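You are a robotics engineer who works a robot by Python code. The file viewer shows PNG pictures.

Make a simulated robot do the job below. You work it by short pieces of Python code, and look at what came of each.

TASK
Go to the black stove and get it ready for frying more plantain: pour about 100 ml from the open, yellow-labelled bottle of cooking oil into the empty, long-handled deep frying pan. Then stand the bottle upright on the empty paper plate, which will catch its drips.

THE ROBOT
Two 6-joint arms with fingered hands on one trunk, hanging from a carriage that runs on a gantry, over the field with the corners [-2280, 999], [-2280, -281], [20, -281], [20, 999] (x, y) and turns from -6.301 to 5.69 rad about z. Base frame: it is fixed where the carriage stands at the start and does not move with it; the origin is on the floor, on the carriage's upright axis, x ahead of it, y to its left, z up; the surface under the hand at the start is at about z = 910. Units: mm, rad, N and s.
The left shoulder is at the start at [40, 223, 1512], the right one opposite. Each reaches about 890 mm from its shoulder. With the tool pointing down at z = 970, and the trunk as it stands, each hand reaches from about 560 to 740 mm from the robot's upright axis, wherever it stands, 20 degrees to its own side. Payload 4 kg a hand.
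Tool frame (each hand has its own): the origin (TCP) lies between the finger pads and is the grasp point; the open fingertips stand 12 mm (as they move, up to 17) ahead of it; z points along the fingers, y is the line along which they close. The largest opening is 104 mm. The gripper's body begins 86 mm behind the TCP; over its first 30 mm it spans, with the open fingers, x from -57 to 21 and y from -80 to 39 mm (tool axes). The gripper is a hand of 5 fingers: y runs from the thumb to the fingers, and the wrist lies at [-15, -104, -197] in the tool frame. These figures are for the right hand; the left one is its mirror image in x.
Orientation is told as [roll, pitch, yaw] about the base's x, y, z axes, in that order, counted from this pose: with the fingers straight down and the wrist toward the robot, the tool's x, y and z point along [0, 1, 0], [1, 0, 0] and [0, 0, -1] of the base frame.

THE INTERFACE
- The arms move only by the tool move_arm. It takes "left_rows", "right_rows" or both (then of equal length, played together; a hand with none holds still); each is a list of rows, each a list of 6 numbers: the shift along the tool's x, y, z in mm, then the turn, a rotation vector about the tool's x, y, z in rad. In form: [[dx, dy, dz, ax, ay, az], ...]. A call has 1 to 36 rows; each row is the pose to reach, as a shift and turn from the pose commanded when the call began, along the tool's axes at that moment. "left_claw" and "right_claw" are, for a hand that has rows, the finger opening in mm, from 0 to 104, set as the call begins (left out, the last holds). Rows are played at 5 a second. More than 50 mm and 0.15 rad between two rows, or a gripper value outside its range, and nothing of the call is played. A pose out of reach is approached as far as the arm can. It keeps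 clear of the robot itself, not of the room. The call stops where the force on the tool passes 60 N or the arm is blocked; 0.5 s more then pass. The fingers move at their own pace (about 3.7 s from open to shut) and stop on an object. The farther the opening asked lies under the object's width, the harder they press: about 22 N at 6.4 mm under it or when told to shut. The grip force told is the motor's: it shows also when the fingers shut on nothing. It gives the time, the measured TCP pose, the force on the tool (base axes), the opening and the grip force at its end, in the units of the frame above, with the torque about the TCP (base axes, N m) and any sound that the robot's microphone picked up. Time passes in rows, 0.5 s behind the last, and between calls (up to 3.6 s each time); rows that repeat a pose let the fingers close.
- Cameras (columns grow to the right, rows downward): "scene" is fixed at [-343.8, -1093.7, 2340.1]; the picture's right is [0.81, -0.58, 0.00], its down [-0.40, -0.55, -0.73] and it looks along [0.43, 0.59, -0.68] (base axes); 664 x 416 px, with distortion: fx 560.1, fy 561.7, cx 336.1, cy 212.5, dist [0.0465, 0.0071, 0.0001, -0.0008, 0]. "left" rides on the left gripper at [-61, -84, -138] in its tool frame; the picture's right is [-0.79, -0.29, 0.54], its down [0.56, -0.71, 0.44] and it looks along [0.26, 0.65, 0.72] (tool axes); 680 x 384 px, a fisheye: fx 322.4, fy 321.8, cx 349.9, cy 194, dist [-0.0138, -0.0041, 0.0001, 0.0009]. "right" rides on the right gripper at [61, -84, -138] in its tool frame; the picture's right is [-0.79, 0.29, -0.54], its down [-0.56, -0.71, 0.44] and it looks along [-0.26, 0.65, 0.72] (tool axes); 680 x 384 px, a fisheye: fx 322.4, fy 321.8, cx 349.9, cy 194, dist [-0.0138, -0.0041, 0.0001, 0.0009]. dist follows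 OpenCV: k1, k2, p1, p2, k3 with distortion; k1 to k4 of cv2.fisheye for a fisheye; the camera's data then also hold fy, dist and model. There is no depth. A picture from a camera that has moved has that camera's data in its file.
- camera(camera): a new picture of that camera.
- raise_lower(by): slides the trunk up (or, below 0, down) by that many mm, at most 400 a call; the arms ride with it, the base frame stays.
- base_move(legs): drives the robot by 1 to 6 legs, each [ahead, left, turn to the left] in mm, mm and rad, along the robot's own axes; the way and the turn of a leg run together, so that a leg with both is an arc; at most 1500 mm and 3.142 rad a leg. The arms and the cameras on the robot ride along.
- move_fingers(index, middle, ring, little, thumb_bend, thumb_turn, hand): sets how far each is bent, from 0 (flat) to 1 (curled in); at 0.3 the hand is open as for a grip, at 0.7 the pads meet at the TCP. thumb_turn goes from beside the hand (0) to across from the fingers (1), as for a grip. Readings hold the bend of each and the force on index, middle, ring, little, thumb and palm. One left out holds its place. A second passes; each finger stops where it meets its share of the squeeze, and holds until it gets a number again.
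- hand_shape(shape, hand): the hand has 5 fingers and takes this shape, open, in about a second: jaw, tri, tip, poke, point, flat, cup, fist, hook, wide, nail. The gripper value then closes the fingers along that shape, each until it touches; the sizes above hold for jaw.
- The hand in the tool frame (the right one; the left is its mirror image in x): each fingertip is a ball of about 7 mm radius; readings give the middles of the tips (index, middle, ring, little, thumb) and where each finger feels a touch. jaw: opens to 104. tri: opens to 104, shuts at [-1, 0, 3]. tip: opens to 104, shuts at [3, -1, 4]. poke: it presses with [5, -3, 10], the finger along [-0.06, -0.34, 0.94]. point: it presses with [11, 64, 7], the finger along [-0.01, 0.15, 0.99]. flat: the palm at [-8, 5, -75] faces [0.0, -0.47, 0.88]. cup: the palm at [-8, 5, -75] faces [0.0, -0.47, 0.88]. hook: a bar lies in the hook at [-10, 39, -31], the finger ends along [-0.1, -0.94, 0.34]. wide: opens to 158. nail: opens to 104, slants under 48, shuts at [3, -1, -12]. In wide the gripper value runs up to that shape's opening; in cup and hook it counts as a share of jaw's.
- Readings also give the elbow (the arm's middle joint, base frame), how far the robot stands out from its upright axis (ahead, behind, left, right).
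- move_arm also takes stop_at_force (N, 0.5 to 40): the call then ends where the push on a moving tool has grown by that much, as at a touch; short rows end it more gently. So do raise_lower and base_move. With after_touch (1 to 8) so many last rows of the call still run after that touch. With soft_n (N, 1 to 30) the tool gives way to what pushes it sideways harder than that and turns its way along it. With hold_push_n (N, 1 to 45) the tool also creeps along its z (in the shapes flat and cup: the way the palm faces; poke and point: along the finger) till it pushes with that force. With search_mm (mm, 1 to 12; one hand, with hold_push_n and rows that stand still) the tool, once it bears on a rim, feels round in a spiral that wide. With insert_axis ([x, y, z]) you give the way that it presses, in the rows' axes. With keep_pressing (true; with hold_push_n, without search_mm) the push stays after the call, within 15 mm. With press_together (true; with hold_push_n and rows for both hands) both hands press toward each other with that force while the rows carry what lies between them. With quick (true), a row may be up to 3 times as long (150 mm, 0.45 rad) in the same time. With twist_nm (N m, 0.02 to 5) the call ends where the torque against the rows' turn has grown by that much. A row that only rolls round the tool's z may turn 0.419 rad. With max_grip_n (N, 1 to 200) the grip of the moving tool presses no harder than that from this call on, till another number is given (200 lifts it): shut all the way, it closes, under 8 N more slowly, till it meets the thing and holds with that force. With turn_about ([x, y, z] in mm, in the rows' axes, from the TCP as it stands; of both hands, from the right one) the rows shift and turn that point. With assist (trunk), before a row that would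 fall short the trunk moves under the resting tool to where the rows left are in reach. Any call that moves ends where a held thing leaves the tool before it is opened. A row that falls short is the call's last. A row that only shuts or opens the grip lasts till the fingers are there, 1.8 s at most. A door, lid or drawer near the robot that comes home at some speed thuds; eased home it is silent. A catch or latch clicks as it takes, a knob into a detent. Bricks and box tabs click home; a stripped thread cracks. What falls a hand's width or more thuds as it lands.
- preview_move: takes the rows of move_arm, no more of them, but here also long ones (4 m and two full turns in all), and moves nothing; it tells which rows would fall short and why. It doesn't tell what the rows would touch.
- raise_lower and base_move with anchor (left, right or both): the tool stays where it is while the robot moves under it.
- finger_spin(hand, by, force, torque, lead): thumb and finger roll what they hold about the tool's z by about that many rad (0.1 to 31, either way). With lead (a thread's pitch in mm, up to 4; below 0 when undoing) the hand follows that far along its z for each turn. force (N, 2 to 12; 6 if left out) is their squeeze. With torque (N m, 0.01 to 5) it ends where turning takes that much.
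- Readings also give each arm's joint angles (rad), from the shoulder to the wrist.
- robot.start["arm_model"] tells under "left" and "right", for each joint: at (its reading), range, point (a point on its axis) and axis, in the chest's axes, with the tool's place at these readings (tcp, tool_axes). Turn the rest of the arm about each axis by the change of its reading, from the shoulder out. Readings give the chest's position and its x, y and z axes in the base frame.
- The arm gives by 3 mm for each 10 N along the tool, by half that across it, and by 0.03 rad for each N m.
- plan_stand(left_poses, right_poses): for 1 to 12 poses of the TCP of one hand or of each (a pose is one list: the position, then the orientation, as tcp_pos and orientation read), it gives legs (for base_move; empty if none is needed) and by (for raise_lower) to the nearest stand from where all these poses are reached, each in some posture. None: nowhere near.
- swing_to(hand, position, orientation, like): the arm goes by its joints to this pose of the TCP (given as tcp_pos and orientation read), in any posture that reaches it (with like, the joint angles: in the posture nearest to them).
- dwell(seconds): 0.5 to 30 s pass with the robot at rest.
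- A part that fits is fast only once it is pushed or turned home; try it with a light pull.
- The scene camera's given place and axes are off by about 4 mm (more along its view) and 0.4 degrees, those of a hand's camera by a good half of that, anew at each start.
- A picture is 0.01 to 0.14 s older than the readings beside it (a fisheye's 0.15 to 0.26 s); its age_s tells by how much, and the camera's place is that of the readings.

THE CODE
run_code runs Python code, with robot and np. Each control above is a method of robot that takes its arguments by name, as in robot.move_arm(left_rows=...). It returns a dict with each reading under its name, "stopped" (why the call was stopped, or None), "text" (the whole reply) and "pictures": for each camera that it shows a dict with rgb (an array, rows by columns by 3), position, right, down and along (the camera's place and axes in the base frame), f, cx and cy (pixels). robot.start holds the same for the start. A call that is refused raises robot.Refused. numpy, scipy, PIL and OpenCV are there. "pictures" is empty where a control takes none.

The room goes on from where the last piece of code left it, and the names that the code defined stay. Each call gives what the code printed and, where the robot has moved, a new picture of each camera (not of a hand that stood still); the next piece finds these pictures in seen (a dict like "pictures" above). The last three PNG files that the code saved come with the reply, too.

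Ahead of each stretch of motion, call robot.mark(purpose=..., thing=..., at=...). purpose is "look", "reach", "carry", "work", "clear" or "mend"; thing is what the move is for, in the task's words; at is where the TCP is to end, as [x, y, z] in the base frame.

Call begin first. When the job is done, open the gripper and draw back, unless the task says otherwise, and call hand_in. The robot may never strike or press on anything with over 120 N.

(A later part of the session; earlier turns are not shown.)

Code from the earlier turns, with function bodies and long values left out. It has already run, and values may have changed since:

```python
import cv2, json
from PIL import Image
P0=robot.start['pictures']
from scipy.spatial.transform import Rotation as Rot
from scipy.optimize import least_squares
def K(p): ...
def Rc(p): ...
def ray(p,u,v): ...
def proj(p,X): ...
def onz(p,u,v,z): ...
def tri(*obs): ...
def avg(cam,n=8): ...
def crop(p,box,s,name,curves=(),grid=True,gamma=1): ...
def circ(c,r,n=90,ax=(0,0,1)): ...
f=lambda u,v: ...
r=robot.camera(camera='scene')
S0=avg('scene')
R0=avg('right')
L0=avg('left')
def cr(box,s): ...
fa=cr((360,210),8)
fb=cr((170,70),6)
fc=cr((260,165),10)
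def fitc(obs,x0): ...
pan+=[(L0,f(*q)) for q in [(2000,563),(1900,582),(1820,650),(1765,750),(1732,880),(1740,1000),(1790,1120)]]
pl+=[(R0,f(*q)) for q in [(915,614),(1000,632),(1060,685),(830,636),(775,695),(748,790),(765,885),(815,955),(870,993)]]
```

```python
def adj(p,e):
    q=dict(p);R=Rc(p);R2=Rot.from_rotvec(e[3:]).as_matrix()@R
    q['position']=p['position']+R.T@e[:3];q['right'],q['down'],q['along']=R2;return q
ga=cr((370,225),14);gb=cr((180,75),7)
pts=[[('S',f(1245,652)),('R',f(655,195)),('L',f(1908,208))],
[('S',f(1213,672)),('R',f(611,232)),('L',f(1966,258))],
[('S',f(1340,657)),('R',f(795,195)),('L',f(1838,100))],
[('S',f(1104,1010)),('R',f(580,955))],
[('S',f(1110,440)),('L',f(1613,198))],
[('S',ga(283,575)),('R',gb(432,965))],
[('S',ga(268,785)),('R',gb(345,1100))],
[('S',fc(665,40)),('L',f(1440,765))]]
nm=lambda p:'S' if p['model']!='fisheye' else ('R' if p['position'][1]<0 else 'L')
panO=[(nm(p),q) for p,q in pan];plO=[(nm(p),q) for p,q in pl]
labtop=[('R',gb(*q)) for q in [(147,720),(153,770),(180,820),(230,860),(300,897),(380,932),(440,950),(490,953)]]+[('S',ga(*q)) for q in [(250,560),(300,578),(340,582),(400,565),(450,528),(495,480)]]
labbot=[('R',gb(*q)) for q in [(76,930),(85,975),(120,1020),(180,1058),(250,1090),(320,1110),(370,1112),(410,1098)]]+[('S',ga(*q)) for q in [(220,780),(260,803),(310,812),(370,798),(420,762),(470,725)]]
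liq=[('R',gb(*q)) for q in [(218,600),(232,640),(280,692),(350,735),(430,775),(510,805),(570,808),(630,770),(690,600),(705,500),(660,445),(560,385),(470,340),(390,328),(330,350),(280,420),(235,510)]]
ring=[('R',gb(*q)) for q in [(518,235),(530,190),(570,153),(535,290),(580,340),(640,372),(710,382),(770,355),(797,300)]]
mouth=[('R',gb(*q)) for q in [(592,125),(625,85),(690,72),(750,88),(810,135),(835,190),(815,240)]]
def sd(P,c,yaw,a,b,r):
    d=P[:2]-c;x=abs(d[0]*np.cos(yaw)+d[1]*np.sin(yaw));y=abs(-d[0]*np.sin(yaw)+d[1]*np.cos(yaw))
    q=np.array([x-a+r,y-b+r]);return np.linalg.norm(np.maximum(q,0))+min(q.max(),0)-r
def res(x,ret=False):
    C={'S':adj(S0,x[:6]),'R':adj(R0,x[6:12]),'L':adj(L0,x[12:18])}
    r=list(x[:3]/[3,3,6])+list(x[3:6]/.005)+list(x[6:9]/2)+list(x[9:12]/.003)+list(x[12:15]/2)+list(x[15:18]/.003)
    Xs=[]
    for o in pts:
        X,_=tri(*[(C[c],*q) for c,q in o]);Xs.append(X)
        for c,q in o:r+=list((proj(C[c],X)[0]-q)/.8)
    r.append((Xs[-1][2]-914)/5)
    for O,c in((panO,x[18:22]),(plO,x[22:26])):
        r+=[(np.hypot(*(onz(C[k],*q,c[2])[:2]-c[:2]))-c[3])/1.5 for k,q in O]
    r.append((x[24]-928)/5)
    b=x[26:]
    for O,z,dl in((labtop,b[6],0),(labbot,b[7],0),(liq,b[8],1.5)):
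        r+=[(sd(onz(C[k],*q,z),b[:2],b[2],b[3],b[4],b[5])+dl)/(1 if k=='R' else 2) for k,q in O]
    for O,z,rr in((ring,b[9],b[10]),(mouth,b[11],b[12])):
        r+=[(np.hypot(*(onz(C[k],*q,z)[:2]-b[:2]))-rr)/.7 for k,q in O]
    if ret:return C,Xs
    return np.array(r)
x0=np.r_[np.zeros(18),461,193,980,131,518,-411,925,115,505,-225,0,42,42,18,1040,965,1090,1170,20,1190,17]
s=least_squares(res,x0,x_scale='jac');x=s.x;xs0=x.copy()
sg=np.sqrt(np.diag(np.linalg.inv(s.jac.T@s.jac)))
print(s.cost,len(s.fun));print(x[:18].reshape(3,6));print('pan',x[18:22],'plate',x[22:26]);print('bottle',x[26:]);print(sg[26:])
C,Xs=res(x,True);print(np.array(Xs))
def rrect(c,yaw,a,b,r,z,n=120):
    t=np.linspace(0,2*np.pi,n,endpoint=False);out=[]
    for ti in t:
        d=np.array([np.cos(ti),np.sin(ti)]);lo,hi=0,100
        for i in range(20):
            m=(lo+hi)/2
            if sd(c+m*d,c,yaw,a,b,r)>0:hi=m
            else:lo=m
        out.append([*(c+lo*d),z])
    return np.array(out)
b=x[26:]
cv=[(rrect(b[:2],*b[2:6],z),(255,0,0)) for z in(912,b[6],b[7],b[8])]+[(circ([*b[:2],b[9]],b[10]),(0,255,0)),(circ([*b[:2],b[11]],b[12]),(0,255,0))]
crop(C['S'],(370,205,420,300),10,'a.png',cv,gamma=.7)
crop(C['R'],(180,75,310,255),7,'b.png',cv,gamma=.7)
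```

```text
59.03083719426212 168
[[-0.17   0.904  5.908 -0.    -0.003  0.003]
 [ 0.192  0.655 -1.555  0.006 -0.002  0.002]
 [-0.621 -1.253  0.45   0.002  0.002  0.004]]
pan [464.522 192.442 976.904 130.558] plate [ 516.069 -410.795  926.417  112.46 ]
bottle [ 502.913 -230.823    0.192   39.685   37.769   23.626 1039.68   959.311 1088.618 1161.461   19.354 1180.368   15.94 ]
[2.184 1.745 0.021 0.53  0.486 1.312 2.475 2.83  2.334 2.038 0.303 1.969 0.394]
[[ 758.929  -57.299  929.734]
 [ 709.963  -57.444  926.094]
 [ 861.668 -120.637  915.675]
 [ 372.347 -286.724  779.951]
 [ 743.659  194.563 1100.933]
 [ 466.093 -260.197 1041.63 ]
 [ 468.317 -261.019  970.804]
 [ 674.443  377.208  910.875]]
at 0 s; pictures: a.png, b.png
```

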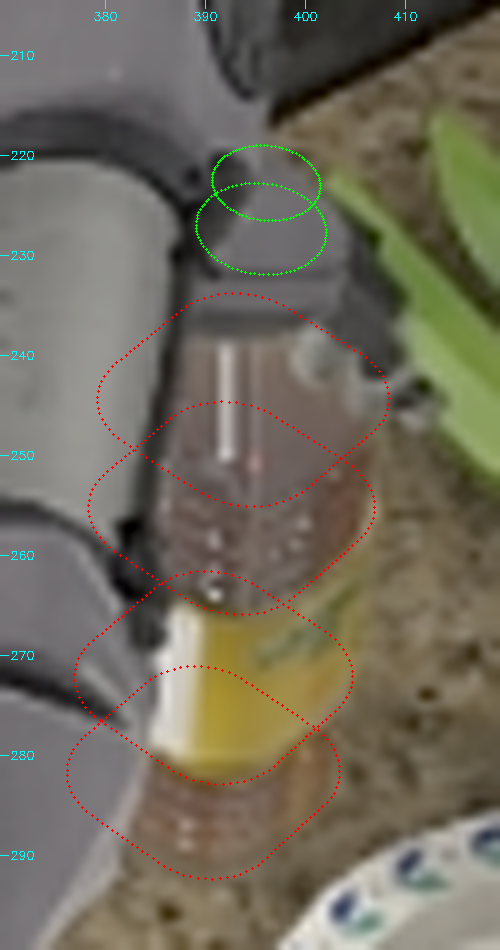

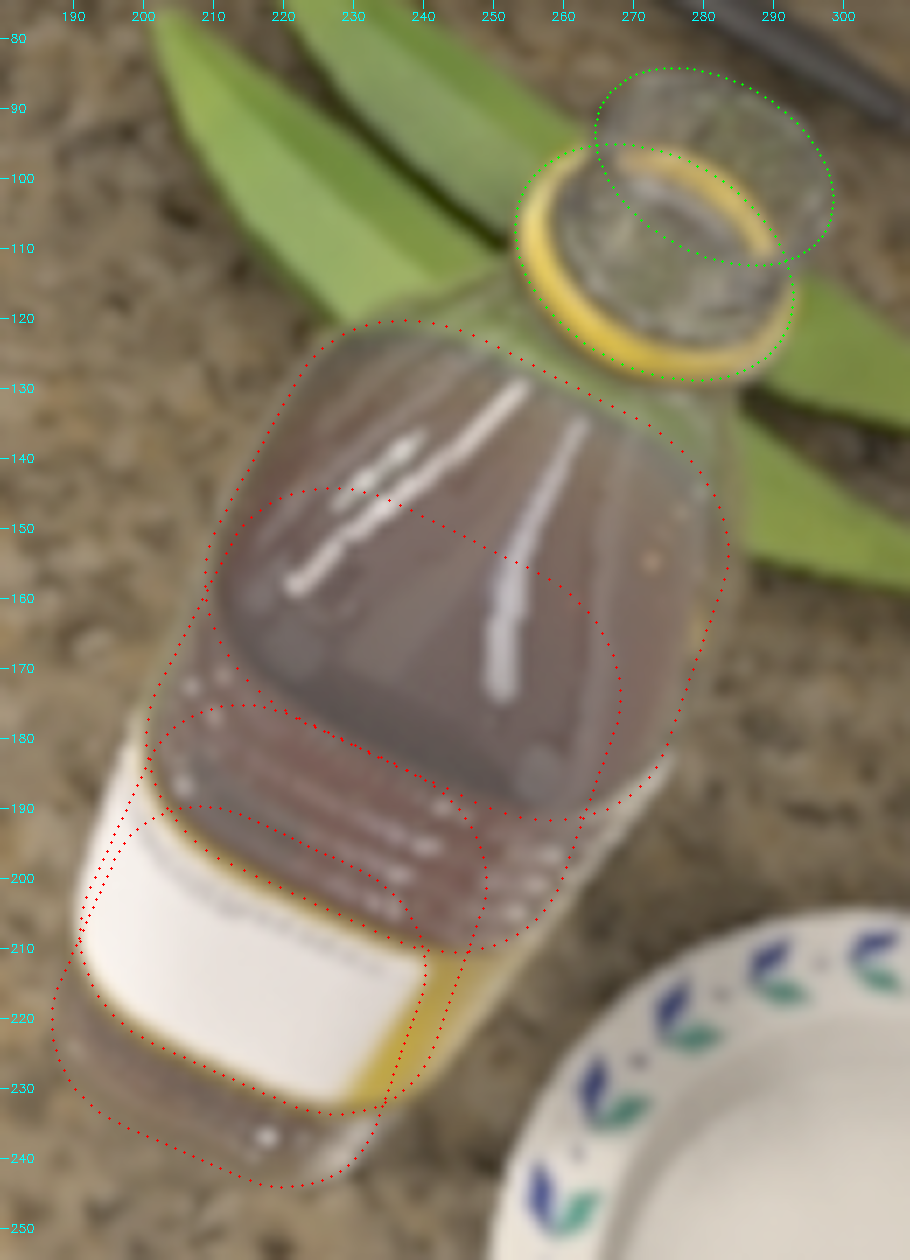

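```python
print(r.keys())
CS,CR,CL=C['S'],C['R'],C['L'];eS,eR,eL=x[:6].copy(),x[6:12].copy(),x[12:18].copy()
for z in (970,990,1010,1030): print(z,'handle end',onz(CR,*f(100,712),z),'scene handle',onz(CS,*fc(515,930),z),'root',onz(CR,*f(68,383),z))
print('counter front',[onz(CR,*f(*q),910) for q in [(180,600),(400,790),(700,975),(1080,1150)]])
print('wall',[onz(CR,*f(*q),910) for q in [(1135,990),(1090,1140)]])
print('cap',onz(CR,*f(1152,592),920),'plantains',onz(CR,*f(950,470),925),onz(CR,*f(680,350),925))
print('stove side',[onz(CR,*f(*q),912) for q in [(300,430),(500,245),(750,75)]])
print('upper knob / microwave')
for z in (1370,1400,1430): print(z,onz(CS,*f(1212,348),z),onz(CS,*f(1145,340),z),onz(CR,*f(1825,330),z))
AM=robot.start['arm_model']['right']
q_at=np.array(AM['at']);AX=np.array(AM['axis']);PT=np.array(AM['point']);RNG=np.array(AM['range'])
Rt0=np.array(AM['tool_axes']).T;T0=np.array(AM['tcp'])
chest=np.array(robot.start['chest position'])
def fk(q,ch=None):
    ch=chest if ch is None else ch
    R=np.eye(3);t=np.zeros(3);P=[]
    for i in range(7):
        P.append(R@PT[i]+t+ch)
        if i==2: continue
        Ri=Rot.from_rotvec(AX[i]/np.linalg.norm(AX[i])*(q[i]-q_at[i])).as_matrix()
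        t=t+R@(PT[i]-Ri@PT[i]);R=R@Ri
    return R@T0+t+ch,R@Rt0,np.array(P)
idx=[0,1,3,4,5,6]
def ik(p,R,q0,ch=None):
    def r_(v):
        q=np.zeros(7);q[idx]=v;a,B,_=fk(q,ch)
        return np.r_[a-p,300*Rot.from_matrix(B@R.T).as_rotvec()]
    s=least_squares(r_,np.clip(np.array(q0)[idx],RNG[idx,0]+1e-4,RNG[idx,1]-1e-4),bounds=(RNG[idx,0],RNG[idx,1]))
    q=np.zeros(7);q[idx]=s.x;return q,np.linalg.norm(s.fun)
def Rside(h):
    z=np.array([np.cos(h),np.sin(h),0]);x=np.array([0,0,1.]);return np.c_[x,np.cross(z,x),z]
rng=np.random.default_rng(0)
def allik(p,R,ch=None,n=25):
    out=[]
    for i in range(n):
        q,e=ik(p,R,rng.uniform(RNG[:,0],RNG[:,1]),ch)
        if e<1 and not any(np.abs(q-o).max()<.05 for o in out): out.append(q)
    return out
B=np.array([503.5,-231,1020])
for h in (0.19,0.19+np.pi/4,0.19+np.pi/2):
    R=Rside(h);p=B+20*R[:,2]
    print('h',h)
    for q in allik(p,R): print(q,'elbow',fk(q)[2][3],'wrist',fk(q)[2][5])
```

```text
dict_keys(['stopped', 'text', 'taken', 'pictures'])
970 handle end [302.013 -51.23  970.   ] scene handle [323.196 -36.646 970.   ] root [395.689  85.371 970.   ]
990 handle end [301.591 -61.482 990.   ] scene handle [313.456 -52.084 990.   ] root [390.52   68.196 990.   ]
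1010 handle end [ 301.169  -71.734 1010.   ] scene handle [ 303.716  -67.522 1010.   ] root [ 385.35    51.022 1010.   ]
1030 handle end [ 300.747  -81.986 1030.   ] scene handle [ 293.975  -82.96  1030.   ] root [ 380.181   33.847 1030.   ]
counter front [array([372.984, -18.973, 910.   ]), array([ 371.643, -169.245,  910.   ]), array([ 375.316, -332.598,  910.   ]), array([ 375.505, -559.175,  910.   ])]
wall [array([ 478.434, -563.587,  910.   ]), array([ 383.078, -563.514,  910.   ])]
cap [ 739.016 -487.438  920.   ] plantains [ 715.506 -322.465  925.   ] [ 667.351 -143.711  925.   ]
stove side [array([484.053,  -5.769, 912.   ]), array([662.852,  -2.346, 912.   ]), array([964.979,  -4.48 , 912.   ])]
upper knob / microwave
1370 [ 690.392  -22.494 1370.   ] [ 643.611   29.129 1370.   ] [ 533.211 -435.272 1370.   ]
1400 [ 658.318  -55.686 1400.   ] [ 612.99    -5.666 1400.   ] [ 1872.587 -1451.62   1400.   ]
1430 [ 626.243  -88.878 1430.   ] [ 582.369  -40.462 1430.   ] [ 3211.964 -2467.968  1430.   ]
h 0.19
[-0.065 -0.025  0.     1.042 -2.433 -0.739 -2.163] elbow [  47.755 -212.955 1167.748] wrist [ 309.753 -161.843 1005.018]
[-0.097 -0.207  0.     1.372  0.871  0.571  0.559] elbow [  37.501 -150.751 1174.88 ] wrist [ 309.74  -161.868 1005.007]
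h 0.9753981633974482
[-0.031  0.087  0.     1.016 -0.529  0.686  2.087] elbow [  59.392 -251.316 1169.397] wrist [ 317.607 -319.122 1005.028]
[-0.056  0.298  0.     1.271  2.529 -0.537 -0.716] elbow [  51.688 -322.664 1182.909] wrist [ 317.602 -319.108 1005.   ]
h 1.7607963267948965
at 0 s; pictures: none, as the robot has not moved
```

```python
def fk2(q,ch=None):
    ch=chest if ch is None else ch
    R=np.eye(3);t=np.zeros(3);P=[];A=[]
    for i in range(7):
        P.append(R@PT[i]+t+ch);A.append(R@AX[i])
        if i==2: continue
        Ri=Rot.from_rotvec(AX[i]/np.linalg.norm(AX[i])*(q[i]-q_at[i])).as_matrix()
        t=t+R@(PT[i]-Ri@PT[i]);R=R@Ri
    return R@T0+t+ch,R@Rt0,np.array(P),np.array(A)
p,R,P,A=fk2(q_at)
W6=P[5]-62.5*A[5]
def sph(p_,c,r): return circ(c,r,60,c-p_['position'])
cv=[(sph(CS,P[5],45),(255,0,0)),(sph(CS,W6,45),(0,255,0)),(sph(CS,P[6],35),(255,255,0)),(sph(CS,P[4],45),(0,255,255)),(sph(CS,P[3],60),(255,0,255)),(np.linspace(P[5]-60*A[6],P[6],30),(255,255,255)),(sph(CS,R0['position'],15),(0,0,255))]
crop(CS,(280,180,430,360),6,'a.png',cv,gamma=.7)
def Rz(a): return Rot.from_rotvec([0,0,a]).as_matrix()
MOUTH=np.array([160,0,-20.])
def pourpose(h,phi,th,lip):
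    # h: heading of tool z when upright; phi: pour direction relative to it
    R=Rside(h);u=np.array([np.cos(h+phi),np.sin(h+phi),0]);ax=np.cross([0,0,1],u)
    lt=MOUTH+15*(R.T@u);R2=Rot.from_rotvec(ax*th).as_matrix()@R
    return np.array(lip)-R2@lt,R2
for hd in (20,40,60,80):
  for ph in (45,90):
    p,R=pourpose(np.radians(hd),np.radians(ph),np.radians(76),[470,160,1055])
    print(hd,ph,p)
    for q in allik(p,R,n=14): print('   ',q,'elbow',fk(q)[2][3].round(),'wrist',fk(q)[2][5].round())
for hd in (11,30,50):
    R=Rside(np.radians(hd));p=np.array([516,-411,1022])+20*R[:,2];print('place',hd)
    for q in allik(p,R,n=14): print('   ',q,'elbow',fk(q)[2][3].round(),'wrist',fk(q)[2][5].round())
```

```text
20 45 [ 417.119   13.133 1017.125]
20 90 [ 543.133   17.546 1030.847]
40 45 [ 470.54     3.904 1017.125]
40 90 [ 587.445   51.15  1030.847]
60 45 [ 523.895   13.502 1017.125]
60 90 [ 617.591   97.882 1030.847]
80 45 [ 570.75    40.77  1017.125]
    [ 0.129 -0.287  0.     1.363  1.147 -0.587 -1.247] elbow [ 112. -124. 1190.] wrist [ 413. -107. 1077.]
    [ 0.168 -0.26   0.     0.927 -1.324  0.551  1.144] elbow [ 125. -133. 1190.] wrist [ 413. -106. 1077.]
80 90 [ 629.935  152.108 1030.847]
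place 11
    [-0.053  0.194  0.     1.326  1.181  0.495  0.653] elbow [  52. -288. 1174.] wrist [ 322. -342. 1007.]
    [-0.011  0.322  0.     0.94  -2.364 -0.64  -1.883] elbow [  67. -330. 1186.] wrist [ 322. -342. 1007.]
place 30
    [-0.02   0.245  0.     1.078  0.261  0.496  1.587] elbow [  64. -305. 1179.] wrist [ 310. -409. 1007.]
place 50
    [ 0.113  0.549  0.     0.831  2.785 -0.797 -0.751] elbow [ 103. -401. 1225.] wrist [ 322. -480. 1007.]
    [ 0.138  0.347  0.     0.651 -0.336  0.896  2.141] elbow [ 114. -339. 1197.] wrist [ 322. -480. 1007.]
at 0 s; pictures: a.png
```

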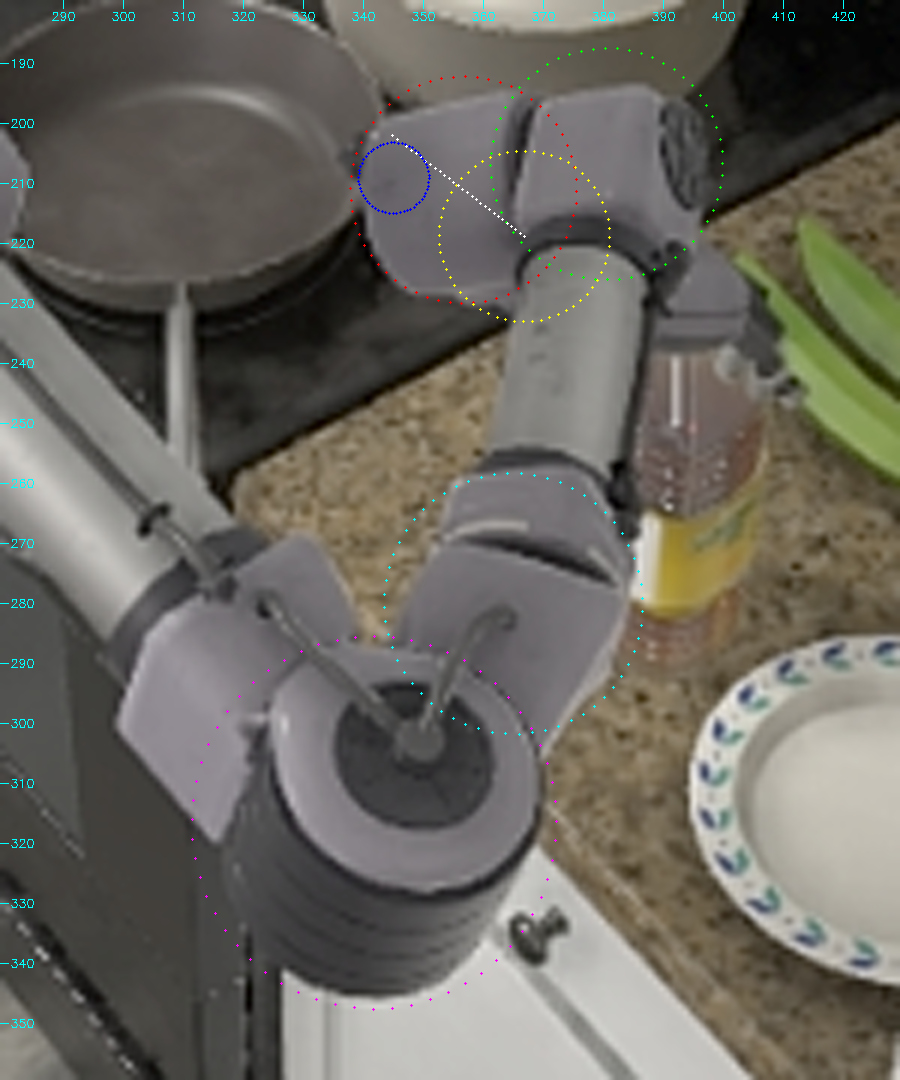

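```python
def cond(q):
    p,R,P,A=fk2(q);w=P[5]
    J=np.array([np.r_[np.cross(A[i],w-P[i])/300,A[i]] for i in idx]).T
    return np.linalg.svd(J)[1][-1]*np.sign(np.linalg.det(J))
print(cond(q_at))
def ikb(p,R,q0,st):
    # st: carriage x,y,heading,dz
    Rb=Rz(st[2]);return ik(Rb.T@(p-[st[0],st[1],st[3]]),Rb.T@R,q0)
qg0=np.array([-0.097,-0.207,0,1.372,.871,.571,.559])
Rg=Rside(.19);pg=B+20*Rg[:,2]
for st in [(0,0,0,0),(0,0,0,40),(0,0,0,-60),(0,0,.3,0),(0,0,.5,0),(0,0,.7,0),(0,100,.5,0)]:
    print(st)
    for n,(p,R) in dict(pre=(pg-100*Rg[:,2],Rg),g=(pg,Rg),lift=(pg+[0,0,80],Rg),pour40=pourpose(.7,np.pi/4,1.32,[470,160,1055]),pour60=pourpose(1.05,np.pi/4,1.32,[470,160,1055]),place=(np.array([516,-411,1022])+20*Rg[:,2],Rg)).items():
        q,e=ikb(p,R,qg0+[0,0,0,0,0,.4,0],st);print('  ',n,q,round(e,1),round(cond(q),3))
for st in [(0,150,0,0),(0,250,0,0)]:
    print(st)
    for h in (.19,.45,.7,1.05):
        p,R=pourpose(h,np.pi/4,1.32,[470,160,1055]);q,e=ikb(p,R,qg0+[0,0,0,0,0,.4,0],st);print('  ',h,q,round(e,1),round(cond(q),3))
print('left wall',[onz(CS,*f(*q),z) for q,z in [((838,135),1010),((780,215),910),((690,228),910)]])
print('stove left',onz(CS,*f(850,375),912))
print('floor',[onz(CS,*f(*q),0) for q in [(250,668),(540,695),(160,680)]])
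```

```text
0.15450764419237112
(0, 0, 0, 0)
   pre [-0.36  -0.208  0.     1.579  0.749  0.567  0.697] 0.0 0.249
   g [-0.097 -0.207  0.     1.372  0.871  0.571  0.559] 0.0 0.239
   lift [-0.205 -0.193  0.     1.784  1.391  0.415 -0.009] 0.0 0.173
   pour40 [-0.211 -0.401  0.     1.292 -0.478  0.386  0.331] 85.4 0.27
   pour60 [-0.085 -0.401  0.     1.208 -1.     0.325  0.772] 10.4 0.206
   place [-0.052  0.194  0.     1.326  1.184  0.496  0.65 ] 0.0 0.18
(0, 0, 0, 40)
   pre [-0.281 -0.189  0.     1.35   0.65   0.691  0.844] 0.0 0.31
   g [-0.007 -0.194  0.     1.103  0.726  0.707  0.762] 0.0 0.264
   lift [-0.16  -0.21   0.     1.595  1.089  0.469  0.304] 0.0 0.188
   pour40 [-0.129 -0.401  0.     1.079 -0.189  0.529  0.045] 70.1 0.334
   pour60 [-0.034 -0.401  0.     1.055 -0.69   0.379  0.456] 3.1 0.235
   place [0.053 0.14  0.    1.021 0.851 0.608 0.973] 0.0 0.185
(0, 0, 0, -60)
   pre [-0.451 -0.221  0.     1.883  1.027  0.413  0.372] 0.0 0.147
   g [-0.185 -0.204  0.     1.694  1.232  0.435  0.152] 0.0 0.174
   lift [-0.238 -0.145  0.     1.995  1.837  0.433 -0.446] 0.0 0.23
   pour40 [-0.297 -0.401  0.     1.636 -2.862 -0.053  2.737] 40.3 -0.068
   pour60 [-0.139 -0.401  0.     1.424 -1.562  0.285  1.351] 10.5 0.154
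   place [-0.145  0.313  0.     1.629  1.71   0.482  0.194] 0.0 0.228
(0, 0, 0.3, 0)
   pre [-0.525 -0.027  0.     1.722  1.173  0.823  0.521] 0.0 0.333
   g [-0.279  0.021  0.     1.582  1.319  0.793  0.38 ] 0.0 0.321
   lift [-0.379  0.09   0.     1.933  1.636  0.788  0.026] 0.0 0.342
   pour40 [-0.387 -0.401  0.     1.862  1.42   0.22  -1.505] 13.1 0.085
   pour60 [-0.215 -0.313  0.     1.534 -0.209  0.115  0.149] 0.0 0.106
   place [-0.348  0.449  0.     1.481  1.588  0.812  0.609] 0.0 0.314
(0, 0, 0.5, 0)
   pre [-0.64   0.065  0.     1.766  1.342  1.035  0.525] 0.0 0.41
   g [-0.415  0.161  0.     1.662  1.511  1.007  0.388] 0.0 0.401
   lift [-0.529  0.268  0.     1.999  1.741  1.07   0.129] 0.0 0.426
   pour40 [-0.447 -0.33   0.     1.905  1.315  0.439 -1.301] 0.0 0.173
   pour60 [-0.355  0.072  0.     1.874  2.005  0.236 -1.663] 0.0 0.161
   place [-0.554  0.565  0.     1.515  1.748  1.047  0.711] 0.0 0.377
(0, 0, 0.7, 0)
   pre [-0.753  0.127  0.     1.78   1.473  1.245  0.58 ] 0.0 0.473
   g [-0.561  0.277  0.     1.706  1.666  1.232  0.458] 0.0 0.465
   lift [-0.7    0.423  0.     2.038  1.843  1.356  0.27 ] 0.0 0.442
   pour40 [-0.529 -0.186  0.     1.981  1.471  0.67  -1.288] 0.0 0.277
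   pour60 [-0.491  0.191  0.     1.96   1.827  0.47  -1.345] 0.0 0.244
   place [-0.743  0.617  0.     1.503  1.877  1.248  0.855] 0.0 0.404
(0, 100, 0.5, 0)
   pre [-0.736  0.322  0.     1.72   1.522  1.116  0.672] 0.0 0.423
   g [-0.517  0.397  0.     1.627  1.664  1.05   0.544] 0.0 0.404
   lift [-0.672  0.598  0.     1.957  1.921  1.206  0.365] 0.0 0.434
   pour40 [-0.575 -0.003  0.     2.016  1.616  0.544 -1.291] 0.0 0.243
   pour60 [-0.491  0.325  0.     1.933  1.85   0.312 -1.264] 0.0 0.177
   place [-0.575  0.685  0.     1.288  1.723  0.998  0.991] 0.0 0.304
(0, 150, 0, 0)
   0.19 [-0.503 -0.401  0.     1.976  1.614  0.311 -1.631] 62.0 0.145
   0.45 [-0.447 -0.401  0.     1.903  1.329  0.161 -1.414] 8.4 0.048
   0.7 [-0.313 -0.355  0.     1.628 -0.112  0.127  0.022] 0.0 0.102
   1.05 [-0.115 -0.085  0.     1.319 -0.989  0.353  1.082] 0.0 0.239
(0, 250, 0, 0)
   0.19 [-0.5   -0.345  0.     1.933  1.25   0.435 -1.238] 0.0 0.164
   0.45 [-0.445 -0.028  0.     1.942  1.771  0.295 -1.513] 0.0 0.16
   0.7 [-0.321 -0.055  0.     1.711  0.3    0.062 -0.093] 7.9 0.0
   1.05 [-0.107  0.141  0.     1.292 -0.826  0.411  1.141] 0.0 0.291
left wall [array([ 980.499, 1227.489, 1010.   ]), array([ 849.472, 1213.468,  910.   ]), array([ 705.277, 1261.579,  910.   ])]
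stove left [694.522 741.646 912.   ]
floor [array([-141.725, 1730.655,    0.   ]), array([ 286.09 , 1331.512,    0.   ]), array([-291.885, 1796.915,    0.   ])]
at 0 s; pictures: none, as the robot has not moved
```

```python
from scipy.spatial.transform import Slerp
RD=np.array([[0,1,0],[1,0,0],[0,0,-1.]]).T
def pose(r): return np.array(r['right_tcp_pos']),Rot.from_euler('xyz',r['right_orientation']).as_matrix()@RD
HS=[([x_,y_,z_],r_) for x_ in(11,-10,-31,-52) for y_,z_,r_ in[(58,3,8),(64,-15,10),(60,-38,11),(42,-62,14)]]
HS+=[([0,-60,2],9),([0,-56,-25],12),([0,-48,-55],16),([0,-38,-85],22),([-15,0,-95],36),([-15,-40,-115],38),([-15,-65,-145],40),([61,-84,-138],25)]
def spheres(q,st):
    p,R,P,A=fk2(q);W6=P[5]-62.5*A[5]
    S=[(p+R@np.array(c),r_) for c,r_ in HS]+[(P[5],48),(W6,45),(P[4],50),(P[3],65)]+[(P[4]+(W6-P[4])*t,30) for t in(.25,.5,.75)]
    Rb=Rz(st[2]);return np.array([Rb@c+[st[0],st[1],st[3]] for c,_ in S]),np.array([r_ for _,r_ in S])
def dseg(X,a,b):
    a=np.array(a,float);b=np.array(b,float);t=np.clip((X-a)@(b-a)/((b-a)@(b-a)),0,1);return np.linalg.norm(X-a-np.outer(t,b-a),axis=1)
def dcyl(X,c,r_,z1):
    a=np.hypot(X[:,0]-c[0],X[:,1]-c[1])-r_;h=X[:,2]-z1;return np.where((a>0)&(h>0),np.hypot(a,h),np.maximum(a,h))
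def clear(X,rr,bottle=None):
    d=dict(handle=dseg(X,(397,82,975),(301,-72,1012))-13,pan=dcyl(X,(464.5,192),131,978),pot=dcyl(X,(744,195),155,1065),
      counter=np.where(X[:,0]>370,X[:,2]-914,np.hypot(X[:,0]-370,X[:,2]-914)),wall=np.where(X[:,0]>280,X[:,1]+555,np.hypot(X[:,0]-280,np.maximum(X[:,1]+555,0))),
      micro=np.hypot(np.maximum(560-X[:,0],0),np.maximum(1365-X[:,2],0)))
    if bottle is not None:d['bottle']=np.minimum(dcyl(X,bottle,47,1130),dcyl(X,bottle,22,1182))
    return {k:int((v-rr).min()) for k,v in d.items()}
def rows_for(poses,p0,R0_): return [list(map(float,np.r_[R0_.T@(p-p0),Rot.from_matrix(R0_.T@R).as_rotvec()])) for p,R in poses]
def steps(poses,p0,R0_):
    a=[(p0,R0_)]+list(poses);return max(np.linalg.norm(a[i+1][0]-a[i][0]) for i in range(len(poses))),max(Rot.from_matrix(a[i+1][1]@a[i][1].T).magnitude() for i in range(len(poses)))
sm=lambda t:t*t*(3-2*t)
def slerp(Ra,Rb,t): return Rot.from_rotvec(t*Rot.from_matrix(Rb@Ra.T).as_rotvec()).as_matrix()@Ra
p0,Rs=pose(robot.start)
ppre=B-85*Rg[:,2];ctrl=np.array([330,-275,1050.])
N=22;path=[]
for i in range(1,N+1):
    t=sm(i/N);path.append(((1-t)**2*p0+2*t*(1-t)*ctrl+t*t*ppre,slerp(Rs,Rg,t)))
q=q_at.copy()
for p,R in path:
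    q,e=ikb(p,R,q,(0,0,0,0));print(p.round(),q.round(2),round(e,1),round(cond(q),2),clear(*spheres(q,(0,0,0,0)),B))
print(steps(path,p0,Rs))
rows=rows_for(path,p0,Rs);print(robot.preview_move(right_rows=rows)['text'])
```

```text
[ 379. -313. 1224.] [-0.11  1.35  0.    2.33 -2.27  1.16 -2.31] 0.0 0.15 {'handle': 297, 'pan': 430, 'pot': 448, 'counter': 299, 'wall': 82, 'micro': 145, 'bottle': 77}
[ 378. -312. 1218.] [-0.16  1.39  0.    2.34 -2.3   1.1  -2.24] 0.0 0.14 {'handle': 291, 'pan': 427, 'pot': 447, 'counter': 293, 'wall': 84, 'micro': 150, 'bottle': 75}
[ 375. -310. 1209.] [-0.23  1.44  0.    2.35 -2.37  1.02 -2.11] 0.0 0.13 {'handle': 280, 'pan': 423, 'pot': 446, 'counter': 283, 'wall': 87, 'micro': 158, 'bottle': 74}
[ 372. -307. 1197.] [-0.32  1.48  0.    2.37 -2.49  0.94 -1.95] 0.0 0.12 {'handle': 267, 'pan': 417, 'pot': 444, 'counter': 270, 'wall': 90, 'micro': 168, 'bottle': 73}
[ 369. -303. 1183.] [-0.4   1.48  0.    2.4  -2.64  0.89 -1.77] 0.0 0.12 {'handle': 252, 'pan': 412, 'pot': 442, 'counter': 255, 'wall': 96, 'micro': 180, 'bottle': 73}
[ 366. -300. 1167.] [-0.48  1.44  0.    2.41 -2.82  0.86 -1.61] 0.0 0.13 {'handle': 235, 'pan': 403, 'pot': 441, 'counter': 238, 'wall': 109, 'micro': 195, 'bottle': 66}
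[ 364. -296. 1150.] [-0.49  1.28  0.    2.38 -2.86  0.84 -1.65] 12.6 0.16 {'handle': 217, 'pan': 384, 'pot': 432, 'counter': 219, 'wall': 128, 'micro': 204, 'bottle': 53}
[ 362. -291. 1134.] [-0.48  1.14  0.    2.31 -2.86  0.78 -1.7 ] 31.1 0.19 {'handle': 201, 'pan': 366, 'pot': 422, 'counter': 198, 'wall': 133, 'micro': 211, 'bottle': 39}
[ 362. -287. 1117.] [-0.48  1.02  0.    2.22 -2.86  0.67 -1.74] 49.1 0.2 {'handle': 186, 'pan': 349, 'pot': 413, 'counter': 172, 'wall': 135, 'micro': 224, 'bottle': 29}
[ 363. -282. 1101.] [-0.49  0.89  0.    2.1  -2.86  0.48 -1.79] 64.1 0.18 {'handle': 172, 'pan': 331, 'pot': 406, 'counter': 142, 'wall': 124, 'micro': 245, 'bottle': 24}
[ 365. -278. 1087.] [-0.51  0.73  0.    1.94 -2.86  0.22 -1.86] 73.6 0.08 {'handle': 156, 'pan': 314, 'pot': 403, 'counter': 110, 'wall': 122, 'micro': 276, 'bottle': 23}
[ 368. -273. 1073.] [-0.66  0.43  0.    1.82 -1.93 -0.22 -3.  ] 13.3 -0.17 {'handle': 145, 'pan': 314, 'pot': 433, 'counter': 121, 'wall': 179, 'micro': 295, 'bottle': 65}
[ 373. -269. 1061.] [-0.63  0.34  0.    1.78 -2.01 -0.26 -2.9 ] 0.0 -0.2 {'handle': 136, 'pan': 300, 'pot': 418, 'counter': 110, 'wall': 187, 'micro': 302, 'bottle': 62}
[ 379. -265. 1051.] [-0.59  0.28  0.    1.71 -2.19 -0.34 -2.65] 0.0 -0.26 {'handle': 130, 'pan': 288, 'pot': 405, 'counter': 96, 'wall': 193, 'micro': 313, 'bottle': 61}
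[ 385. -261. 1043.] [-0.56  0.23  0.    1.64 -2.31 -0.42 -2.49] 0.0 -0.31 {'handle': 127, 'pan': 278, 'pot': 393, 'counter': 83, 'wall': 199, 'micro': 323, 'bottle': 60}
[ 392. -258. 1036.] [-0.51  0.17  0.    1.56 -2.37 -0.5  -2.37] 0.0 -0.35 {'handle': 126, 'pan': 269, 'pot': 381, 'counter': 73, 'wall': 206, 'micro': 331, 'bottle': 58}
[ 399. -255. 1030.] [-0.47  0.13  0.    1.49 -2.41 -0.57 -2.28] 0.0 -0.39 {'handle': 124, 'pan': 262, 'pot': 371, 'counter': 64, 'wall': 212, 'micro': 337, 'bottle': 55}
[ 405. -252. 1026.] [-0.43  0.09  0.    1.42 -2.43 -0.63 -2.22] 0.0 -0.42 {'handle': 115, 'pan': 256, 'pot': 361, 'counter': 57, 'wall': 218, 'micro': 341, 'bottle': 52}
[ 411. -250. 1023.] [-0.4   0.06  0.    1.37 -2.43 -0.68 -2.17] 0.0 -0.44 {'handle': 103, 'pan': 252, 'pot': 354, 'counter': 50, 'wall': 223, 'micro': 345, 'bottle': 49}
[ 416. -248. 1021.] [-0.37  0.04  0.    1.33 -2.43 -0.72 -2.14] 0.0 -0.45 {'handle': 92, 'pan': 249, 'pot': 348, 'counter': 44, 'wall': 227, 'micro': 347, 'bottle': 47}
[ 419. -247. 1020.] [-0.35  0.02  0.    1.3  -2.43 -0.75 -2.12] 0.0 -0.45 {'handle': 86, 'pan': 247, 'pot': 344, 'counter': 41, 'wall': 229, 'micro': 348, 'bottle': 46}
[ 420. -247. 1020.] [-0.35  0.02  0.    1.29 -2.43 -0.76 -2.11] 0.0 -0.45 {'handle': 83, 'pan': 247, 'pot': 343, 'counter': 40, 'wall': 230, 'micro': 349, 'bottle': 45}
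(np.float64(17.383379577590333), 0.1351991986684226)
right hand would fall short: row 7, 8, 9, 10, 11, 12, 13, 14, 15, 16, 17, 18, 19, 20, 21, 22 (row 7: joint 4 at its end (1 is at the shoulder); short by 12.0 mm and 0.087 rad; another posture of the arm reaches the last pose; with assist the robot looks for a place from which the rows are in reach)
right fingertips at the last pose, as now bent (base frame): [[433.0, -303.0, 1030.0], [434.0, -304.0, 1009.0], [430.0, -305.0, 988.0], [412.0, -304.0, 964.0], [410.0, -189.0, 1019.0]]
at 0 s; pictures: scene
```

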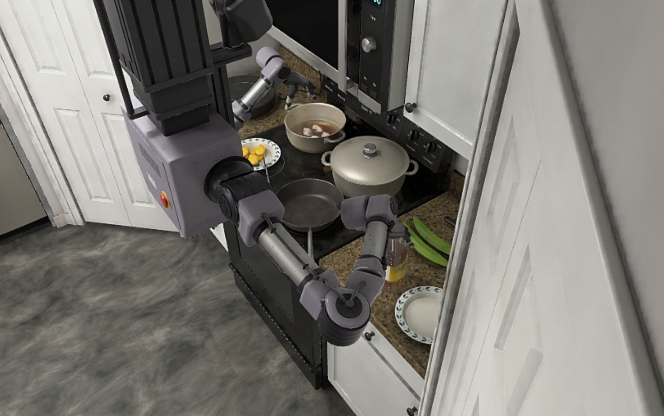

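```python
qpre,e=ikb(ppre,Rg,qg0,(0,0,0,0));print(qpre,e)
N=24;path=[]
for i in range(1,N+1):
    t=sm(i/N);q=q_at+(qpre-q_at)*t;p,R,P=fk(q);path.append((p,R))
    print(p.round(),P[5].round(),R[:,2].round(2),q.round(2),round(cond(q),2),clear(*spheres(q,(0,0,0,0)),B))
print(steps(path,p0,Rs))
print(robot.preview_move(right_rows=rows_for(path,p0,Rs))['text'])
for d in (-60,-30,0,17):
    q,e=ikb(B+d*Rg[:,2],Rg,qg0,(0,0,0,0));print(d,clear(*spheres(q,(0,0,0,0))),spheres(q,(0,0,0,0))[0][-7:-5].round())
```

```text
[-0.372 -0.208  0.     1.586  0.741  0.569  0.707] 1.7848639358904147e-13
[ 377. -307. 1226.] [ 274. -327. 1423.] [-0.01  0.03 -1.  ] [-0.1   1.32  0.    2.33 -2.25  1.19 -2.32] 0.16 {'handle': 294, 'pan': 426, 'pot': 446, 'counter': 298, 'wall': 82, 'micro': 146, 'bottle': 75}
[ 373. -295. 1223.] [ 275. -327. 1422.] [-0.04  0.12 -0.99] [-0.1   1.3   0.    2.32 -2.2   1.18 -2.28] 0.16 {'handle': 283, 'pan': 415, 'pot': 438, 'counter': 289, 'wall': 83, 'micro': 149, 'bottle': 70}
[ 367. -275. 1221.] [ 277. -327. 1419.] [-0.08  0.25 -0.96] [-0.11  1.27  0.    2.3  -2.13  1.17 -2.21] 0.16 {'handle': 267, 'pan': 400, 'pot': 427, 'counter': 277, 'wall': 84, 'micro': 154, 'bottle': 64}
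[ 360. -249. 1223.] [ 279. -328. 1415.] [-0.12  0.43 -0.9 ] [-0.11  1.22  0.    2.28 -2.04  1.15 -2.11] 0.17 {'handle': 254, 'pan': 381, 'pot': 413, 'counter': 265, 'wall': 86, 'micro': 160, 'bottle': 63}
[ 354. -220. 1230.] [ 282. -331. 1411.] [-0.15  0.62 -0.77] [-0.13  1.16  0.    2.25 -1.92  1.12 -2.  ] 0.18 {'handle': 250, 'pan': 363, 'pot': 398, 'counter': 258, 'wall': 90, 'micro': 167, 'bottle': 66}
[ 352. -191. 1245.] [ 286. -334. 1404.] [-0.15  0.8  -0.58] [-0.14  1.09  0.    2.21 -1.79  1.1  -1.86] 0.19 {'handle': 220, 'pan': 348, 'pot': 386, 'counter': 258, 'wall': 94, 'micro': 172, 'bottle': 74}
[ 353. -167. 1268.] [ 291. -339. 1395.] [-0.1   0.94 -0.32] [-0.15  1.01  0.    2.18 -1.64  1.07 -1.71] 0.2 {'handle': 201, 'pan': 333, 'pot': 376, 'counter': 270, 'wall': 98, 'micro': 177, 'bottle': 88}
[ 361. -152. 1295.] [ 295. -346. 1383.] [-0.    1.   -0.03] [-0.17  0.93  0.    2.14 -1.48  1.03 -1.55] 0.23 {'handle': 204, 'pan': 325, 'pot': 372, 'counter': 290, 'wall': 104, 'micro': 164, 'bottle': 100}
[ 375. -148. 1323.] [ 300. -354. 1367.] [0.14 0.96 0.25] [-0.18  0.84  0.    2.1  -1.31  1.   -1.37] 0.25 {'handle': 223, 'pan': 337, 'pot': 373, 'counter': 319, 'wall': 113, 'micro': 148, 'bottle': 113}
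[ 394. -158. 1345.] [ 304. -363. 1346.] [0.33 0.82 0.47] [-0.2   0.75  0.    2.05 -1.13  0.96 -1.19] 0.28 {'handle': 254, 'pan': 358, 'pot': 379, 'counter': 331, 'wall': 126, 'micro': 138, 'bottle': 124}
[ 415. -178. 1358.] [ 306. -370. 1319.] [0.53 0.61 0.59] [-0.22  0.66  0.    2.01 -0.95  0.92 -1.01] 0.31 {'handle': 283, 'pan': 374, 'pot': 387, 'counter': 302, 'wall': 137, 'micro': 130, 'bottle': 131}
[ 436. -206. 1357.] [ 306. -375. 1287.] [0.71 0.38 0.59] [-0.23  0.56  0.    1.96 -0.76  0.88 -0.82] 0.34 {'handle': 295, 'pan': 390, 'pot': 398, 'counter': 274, 'wall': 132, 'micro': 101, 'bottle': 130}
[ 454. -236. 1341.] [ 303. -375. 1251.] [0.85 0.18 0.49] [-0.25  0.47  0.    1.91 -0.57  0.84 -0.63] 0.37 {'handle': 270, 'pan': 407, 'pot': 410, 'counter': 247, 'wall': 131, 'micro': 85, 'bottle': 113}
[ 466. -263. 1312.] [ 297. -370. 1213.] [0.94 0.05 0.33] [-0.27  0.37  0.    1.87 -0.39  0.8  -0.44] 0.39 {'handle': 239, 'pan': 406, 'pot': 420, 'counter': 222, 'wall': 137, 'micro': 97, 'bottle': 95}
[ 473. -283. 1274.] [ 288. -359. 1173.] [ 0.99 -0.01  0.15] [-0.28  0.28  0.    1.82 -0.21  0.77 -0.26] 0.41 {'handle': 209, 'pan': 375, 'pot': 427, 'counter': 201, 'wall': 148, 'micro': 88, 'bottle': 74}
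[ 474. -295. 1232.] [ 277. -341. 1136.] [1.   0.01 0.  ] [-0.3   0.19  0.    1.78 -0.04  0.73 -0.08] 0.4 {'handle': 179, 'pan': 350, 'pot': 423, 'counter': 184, 'wall': 165, 'micro': 95, 'bottle': 50}
[ 470. -300. 1189.] [ 265. -319. 1102.] [ 0.99  0.07 -0.09] [-0.32  0.11  0.    1.74  0.12  0.7   0.08] 0.38 {'handle': 151, 'pan': 331, 'pot': 403, 'counter': 167, 'wall': 182, 'micro': 135, 'bottle': 17}
[ 463. -297. 1147.] [ 252. -293. 1073.] [ 0.98  0.13 -0.13] [-0.33  0.03  0.    1.7   0.27  0.67  0.23] 0.35 {'handle': 125, 'pan': 314, 'pot': 386, 'counter': 150, 'wall': 170, 'micro': 174, 'bottle': 8}
[ 453. -289. 1110.] [ 239. -266. 1050.] [ 0.98  0.18 -0.12] [-0.34 -0.04  0.    1.67  0.4   0.64  0.37] 0.32 {'handle': 103, 'pan': 295, 'pot': 372, 'counter': 132, 'wall': 170, 'micro': 217, 'bottle': 7}
[ 443. -278. 1079.] [ 228. -240. 1032.] [ 0.97  0.21 -0.09] [-0.35 -0.09  0.    1.64  0.52  0.61  0.48] 0.29 {'handle': 84, 'pan': 278, 'pot': 361, 'counter': 112, 'wall': 181, 'micro': 259, 'bottle': 15}
[ 434. -267. 1054.] [ 219. -216. 1019.] [ 0.98  0.21 -0.06] [-0.36 -0.14  0.    1.62  0.61  0.6   0.58] 0.27 {'handle': 71, 'pan': 265, 'pot': 353, 'counter': 92, 'wall': 197, 'micro': 296, 'bottle': 26}
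[ 427. -257. 1035.] [ 212. -198. 1011.] [ 0.98  0.2  -0.03] [-0.37 -0.18  0.    1.6   0.68  0.58  0.65] 0.26 {'handle': 62, 'pan': 255, 'pot': 347, 'counter': 63, 'wall': 214, 'micro': 324, 'bottle': 37}
[ 422. -250. 1024.] [ 208. -186. 1006.] [ 0.98  0.19 -0.01] [-0.37 -0.2   0.    1.59  0.73  0.57  0.69] 0.25 {'handle': 57, 'pan': 249, 'pot': 344, 'counter': 45, 'wall': 226, 'micro': 342, 'bottle': 43}
[ 420. -247. 1020.] [ 207. -182. 1005.] [ 0.98  0.19 -0.  ] [-0.37 -0.21  0.    1.59  0.74  0.57  0.71] 0.25 {'handle': 55, 'pan': 247, 'pot': 343, 'counter': 40, 'wall': 230, 'micro': 349, 'bottle': 45}
(np.float64(44.24933281167903), 0.44656790111985273)
right hand would fall short: row 12, 13, 14, 15, 16, 17, 18, 19, 20, 21, 22, 23, 24 (row 12: joint 5 at its end (1 is at the shoulder); short by 22.0 mm and 3.805 rad; another posture of the arm reaches the last pose; with assist the robot looks for a place from which the rows are in reach)
right fingertips at the last pose, as now bent (base frame): [[433.0, -303.0, 1030.0], [434.0, -304.0, 1009.0], [430.0, -305.0, 988.0], [412.0, -304.0, 964.0], [410.0, -189.0, 1019.0]]
-60 {'handle': 39, 'pan': 233, 'pot': 324, 'counter': 39, 'wall': 235, 'micro': 341} [[ 231. -177. 1005.]
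 [ 248. -143. 1054.]]
-30 {'handle': 25, 'pan': 216, 'pot': 301, 'counter': 39, 'wall': 241, 'micro': 333} [[ 261. -171. 1005.]
 [ 276. -139. 1056.]]
0 {'handle': 19, 'pan': 201, 'pot': 279, 'counter': 39, 'wall': 246, 'micro': 326} [[ 290. -166. 1005.]
 [ 305. -135. 1057.]]
17 {'handle': 20, 'pan': 192, 'pot': 267, 'counter': 39, 'wall': 250, 'micro': 317} [[ 307. -162. 1005.]
 [ 321. -133. 1058.]]
at 0 s; pictures: scene
```

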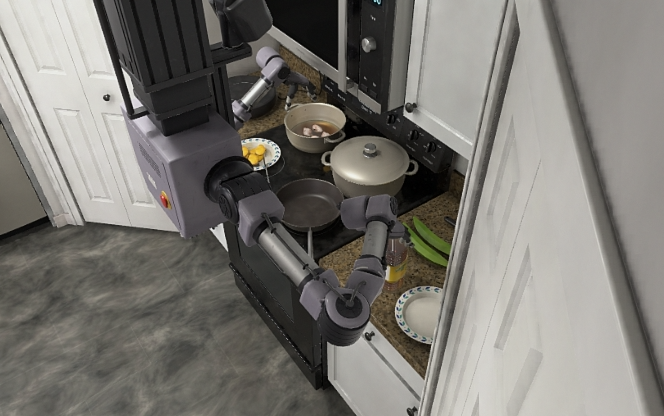

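```python
import time
qb1=np.array([-0.065,-0.025,0,1.042,-2.433,-0.739,-2.163])
def marg(q): return np.minimum(q-RNG[:,0],RNG[:,1]-q)[idx].min()
t0=time.time();out=[]
while time.time()-t0<45:
    st=(rng.choice([0,-100]),rng.uniform(0,600),rng.uniform(-.4,1.0),rng.choice([0,0,60,-80]))
    h=rng.uniform(.1,1.6);ph=rng.uniform(0,1.1)
    p,R=pourpose(h,ph,1.4,[465,170,1055])
    q,e=ikb(p,R,[-.3,.3,0,1.4,-2.4,-.6,-2.6],st)
    if e<1 and cond(q)<-.1 and marg(q)>.05 and q[4]<-1 and q[6]<-1: out.append((min(marg(q),-cond(q)),np.array(st).round(2),round(h,2),round(ph,2),q.round(2),round(cond(q),2),clear(*spheres(q,st))))
out.sort(key=lambda o:-o[0]);print(len(out))
for o in out[:25]:print(*o)
```

```text
127
0.3168220109144517 [  0.   214.14   0.92   0.  ] 1.39 0.96 [-0.81  0.87  0.    1.14 -2.32 -1.11 -2.69] -0.36 {'handle': 60, 'pan': 28, 'pot': 3, 'counter': 58, 'wall': 329, 'micro': 165}
0.30647513199330734 [  0.   271.44   0.9   60.  ] 1.47 0.81 [-0.73  0.8   0.    0.9  -2.5  -1.09 -2.52] -0.31 {'handle': 70, 'pan': 32, 'pot': 9, 'counter': 61, 'wall': 370, 'micro': 164}
0.30577976080785196 [-100.    244.57    0.98    0.  ] 1.15 0.98 [-0.77  0.85  0.    0.91 -2.12 -1.16 -2.63] -0.31 {'handle': 30, 'pan': 30, 'pot': 39, 'counter': 58, 'wall': 369, 'micro': 234}
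0.2884939640318899 [  0.   481.86   0.79  60.  ] 0.39 0.99 [-0.82  0.5   0.    0.7  -1.82 -1.35 -2.71] -0.29 {'handle': 9, 'pan': 31, 'pot': 156, 'counter': 58, 'wall': 489, 'micro': 271}
0.284004682492486 [  0.   556.41   0.32   0.  ] 0.61 0.84 [-0.74  0.94  0.    1.04 -2.05 -0.89 -2.72] -0.29 {'handle': 18, 'pan': 33, 'pot': 141, 'counter': 61, 'wall': 464, 'micro': 267}
0.28296610027462915 [-100.    290.35    0.88    0.  ] 1.26 0.84 [-0.8   0.96  0.    0.95 -2.18 -1.02 -2.56] -0.28 {'handle': 45, 'pan': 33, 'pot': 37, 'counter': 60, 'wall': 372, 'micro': 229}
0.27854928623752395 [  0.   572.26   0.02  60.  ] 0.39 0.87 [-0.22  0.68  0.    0.89 -2.56 -0.68 -2.7 ] -0.28 {'handle': -4, 'pan': 31, 'pot': 170, 'counter': 60, 'wall': 492, 'micro': 279}
0.2779174771816816 [  0.   531.71   0.48   0.  ] 0.8 0.84 [-0.84  0.95  0.    0.91 -2.12 -1.04 -2.54] -0.28 {'handle': 22, 'pan': 34, 'pot': 113, 'counter': 61, 'wall': 428, 'micro': 259}
0.2755708995182824 [  0.   346.11   0.82   0.  ] 1.37 0.88 [-0.88  0.93  0.    0.93 -2.35 -1.22 -2.48] -0.3 {'handle': 57, 'pan': 31, 'pot': 17, 'counter': 60, 'wall': 370, 'micro': 178}
0.27440299820664893 [-100.    179.8     0.84  -80.  ] 1.36 1.0 [-0.65  1.09  0.    1.2  -2.25 -0.91 -2.62] -0.27 {'handle': 57, 'pan': 28, 'pot': 4, 'counter': 58, 'wall': 293, 'micro': 212}
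0.27067658746167045 [-100.    393.25    0.52    0.  ] 0.86 1.01 [-0.38  0.85  0.    0.84 -2.5  -0.96 -2.51] -0.27 {'handle': -22, 'pan': 32, 'pot': 83, 'counter': 58, 'wall': 397, 'micro': 252}
0.26500718959534186 [  0.   303.18   0.56   0.  ] 1.24 0.81 [-0.72  0.94  0.    1.32 -2.34 -0.76 -2.74] -0.31 {'handle': 40, 'pan': 34, 'pot': 46, 'counter': 61, 'wall': 334, 'micro': 244}
0.261023427960856 [  0.   590.74   0.26  60.  ] 0.33 0.92 [-0.46  0.73  0.    0.75 -2.21 -0.96 -2.72] -0.26 {'handle': -5, 'pan': 31, 'pot': 173, 'counter': 59, 'wall': 493, 'micro': 279}
0.259743489717271 [-100.    152.46    0.75   60.  ] 1.33 0.72 [-0.38  0.74  0.    1.14 -2.51 -0.49 -2.73] -0.26 {'handle': 59, 'pan': 36, 'pot': 42, 'counter': 64, 'wall': 303, 'micro': 238}
0.2548998395264692 [-100.    276.24    0.76  -80.  ] 1.36 1.0 [-0.59  1.11  0.    1.02 -2.45 -1.03 -2.37] -0.25 {'handle': 57, 'pan': 28, 'pot': 4, 'counter': 58, 'wall': 355, 'micro': 225}
0.2547438106512937 [  0.   506.99   0.24  60.  ] 0.88 0.66 [-0.49  0.87  0.    1.04 -2.55 -0.58 -2.51] -0.25 {'handle': 30, 'pan': 37, 'pot': 123, 'counter': 66, 'wall': 442, 'micro': 264}
0.25433328234199853 [  0.   523.84   0.31   0.  ] 0.94 0.76 [-0.63  1.03  0.    1.01 -2.45 -0.79 -2.43] -0.25 {'handle': 30, 'pan': 35, 'pot': 101, 'counter': 63, 'wall': 419, 'micro': 258}
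0.2532773335809087 [-100.    407.68    0.65   60.  ] 0.89 0.82 [-0.55  0.8   0.    0.77 -2.29 -0.91 -2.58] -0.25 {'handle': 19, 'pan': 34, 'pot': 101, 'counter': 61, 'wall': 415, 'micro': 258}
0.2522439507943326 [  0.   353.11   0.64   0.  ] 0.81 1.1 [-0.73  0.76  0.    1.04 -2.23 -1.22 -2.75] -0.36 {'handle': -33, 'pan': 31, 'pot': 80, 'counter': 57, 'wall': 389, 'micro': 250}
0.2516681989662808 [-100.    290.14    0.46    0.  ] 0.91 0.99 [-0.28  0.74  0.    1.1  -2.61 -0.7  -2.66] -0.32 {'handle': -15, 'pan': 32, 'pot': 76, 'counter': 58, 'wall': 383, 'micro': 251}
0.25144986128392344 [-100.    311.74    0.95    0.  ] 1.04 0.93 [-0.9   0.85  0.    0.93 -1.96 -1.17 -2.66] -0.31 {'handle': 5, 'pan': 32, 'pot': 63, 'counter': 59, 'wall': 381, 'micro': 251}
0.24836608765551943 [  0.   505.71   0.54   0.  ] 0.82 0.97 [-0.7   0.88  0.    0.71 -2.3  -1.23 -2.43] -0.25 {'handle': -14, 'pan': 32, 'pot': 93, 'counter': 58, 'wall': 409, 'micro': 254}
0.24442205256610583 [-100.    242.15    0.48  -80.  ] 1.06 0.95 [-0.36  0.9   0.    1.4  -2.42 -0.5  -2.76] -0.26 {'handle': 9, 'pan': 31, 'pot': 56, 'counter': 58, 'wall': 317, 'micro': 251}
0.24211983237672063 [-100.    487.54    0.69   60.  ] 0.76 0.74 [-0.73  0.81  0.    0.74 -2.02 -0.9  -2.59] -0.24 {'handle': 24, 'pan': 35, 'pot': 131, 'counter': 63, 'wall': 451, 'micro': 266}
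0.2391762470094744 [  0.   485.26   0.48   0.  ] 1.27 0.69 [-0.72  1.08  0.    0.93 -2.56 -0.93 -2.28] -0.24 {'handle': 50, 'pan': 37, 'pot': 57, 'counter': 65, 'wall': 393, 'micro': 234}
at 0 s; pictures: none, as the robot has not moved
```

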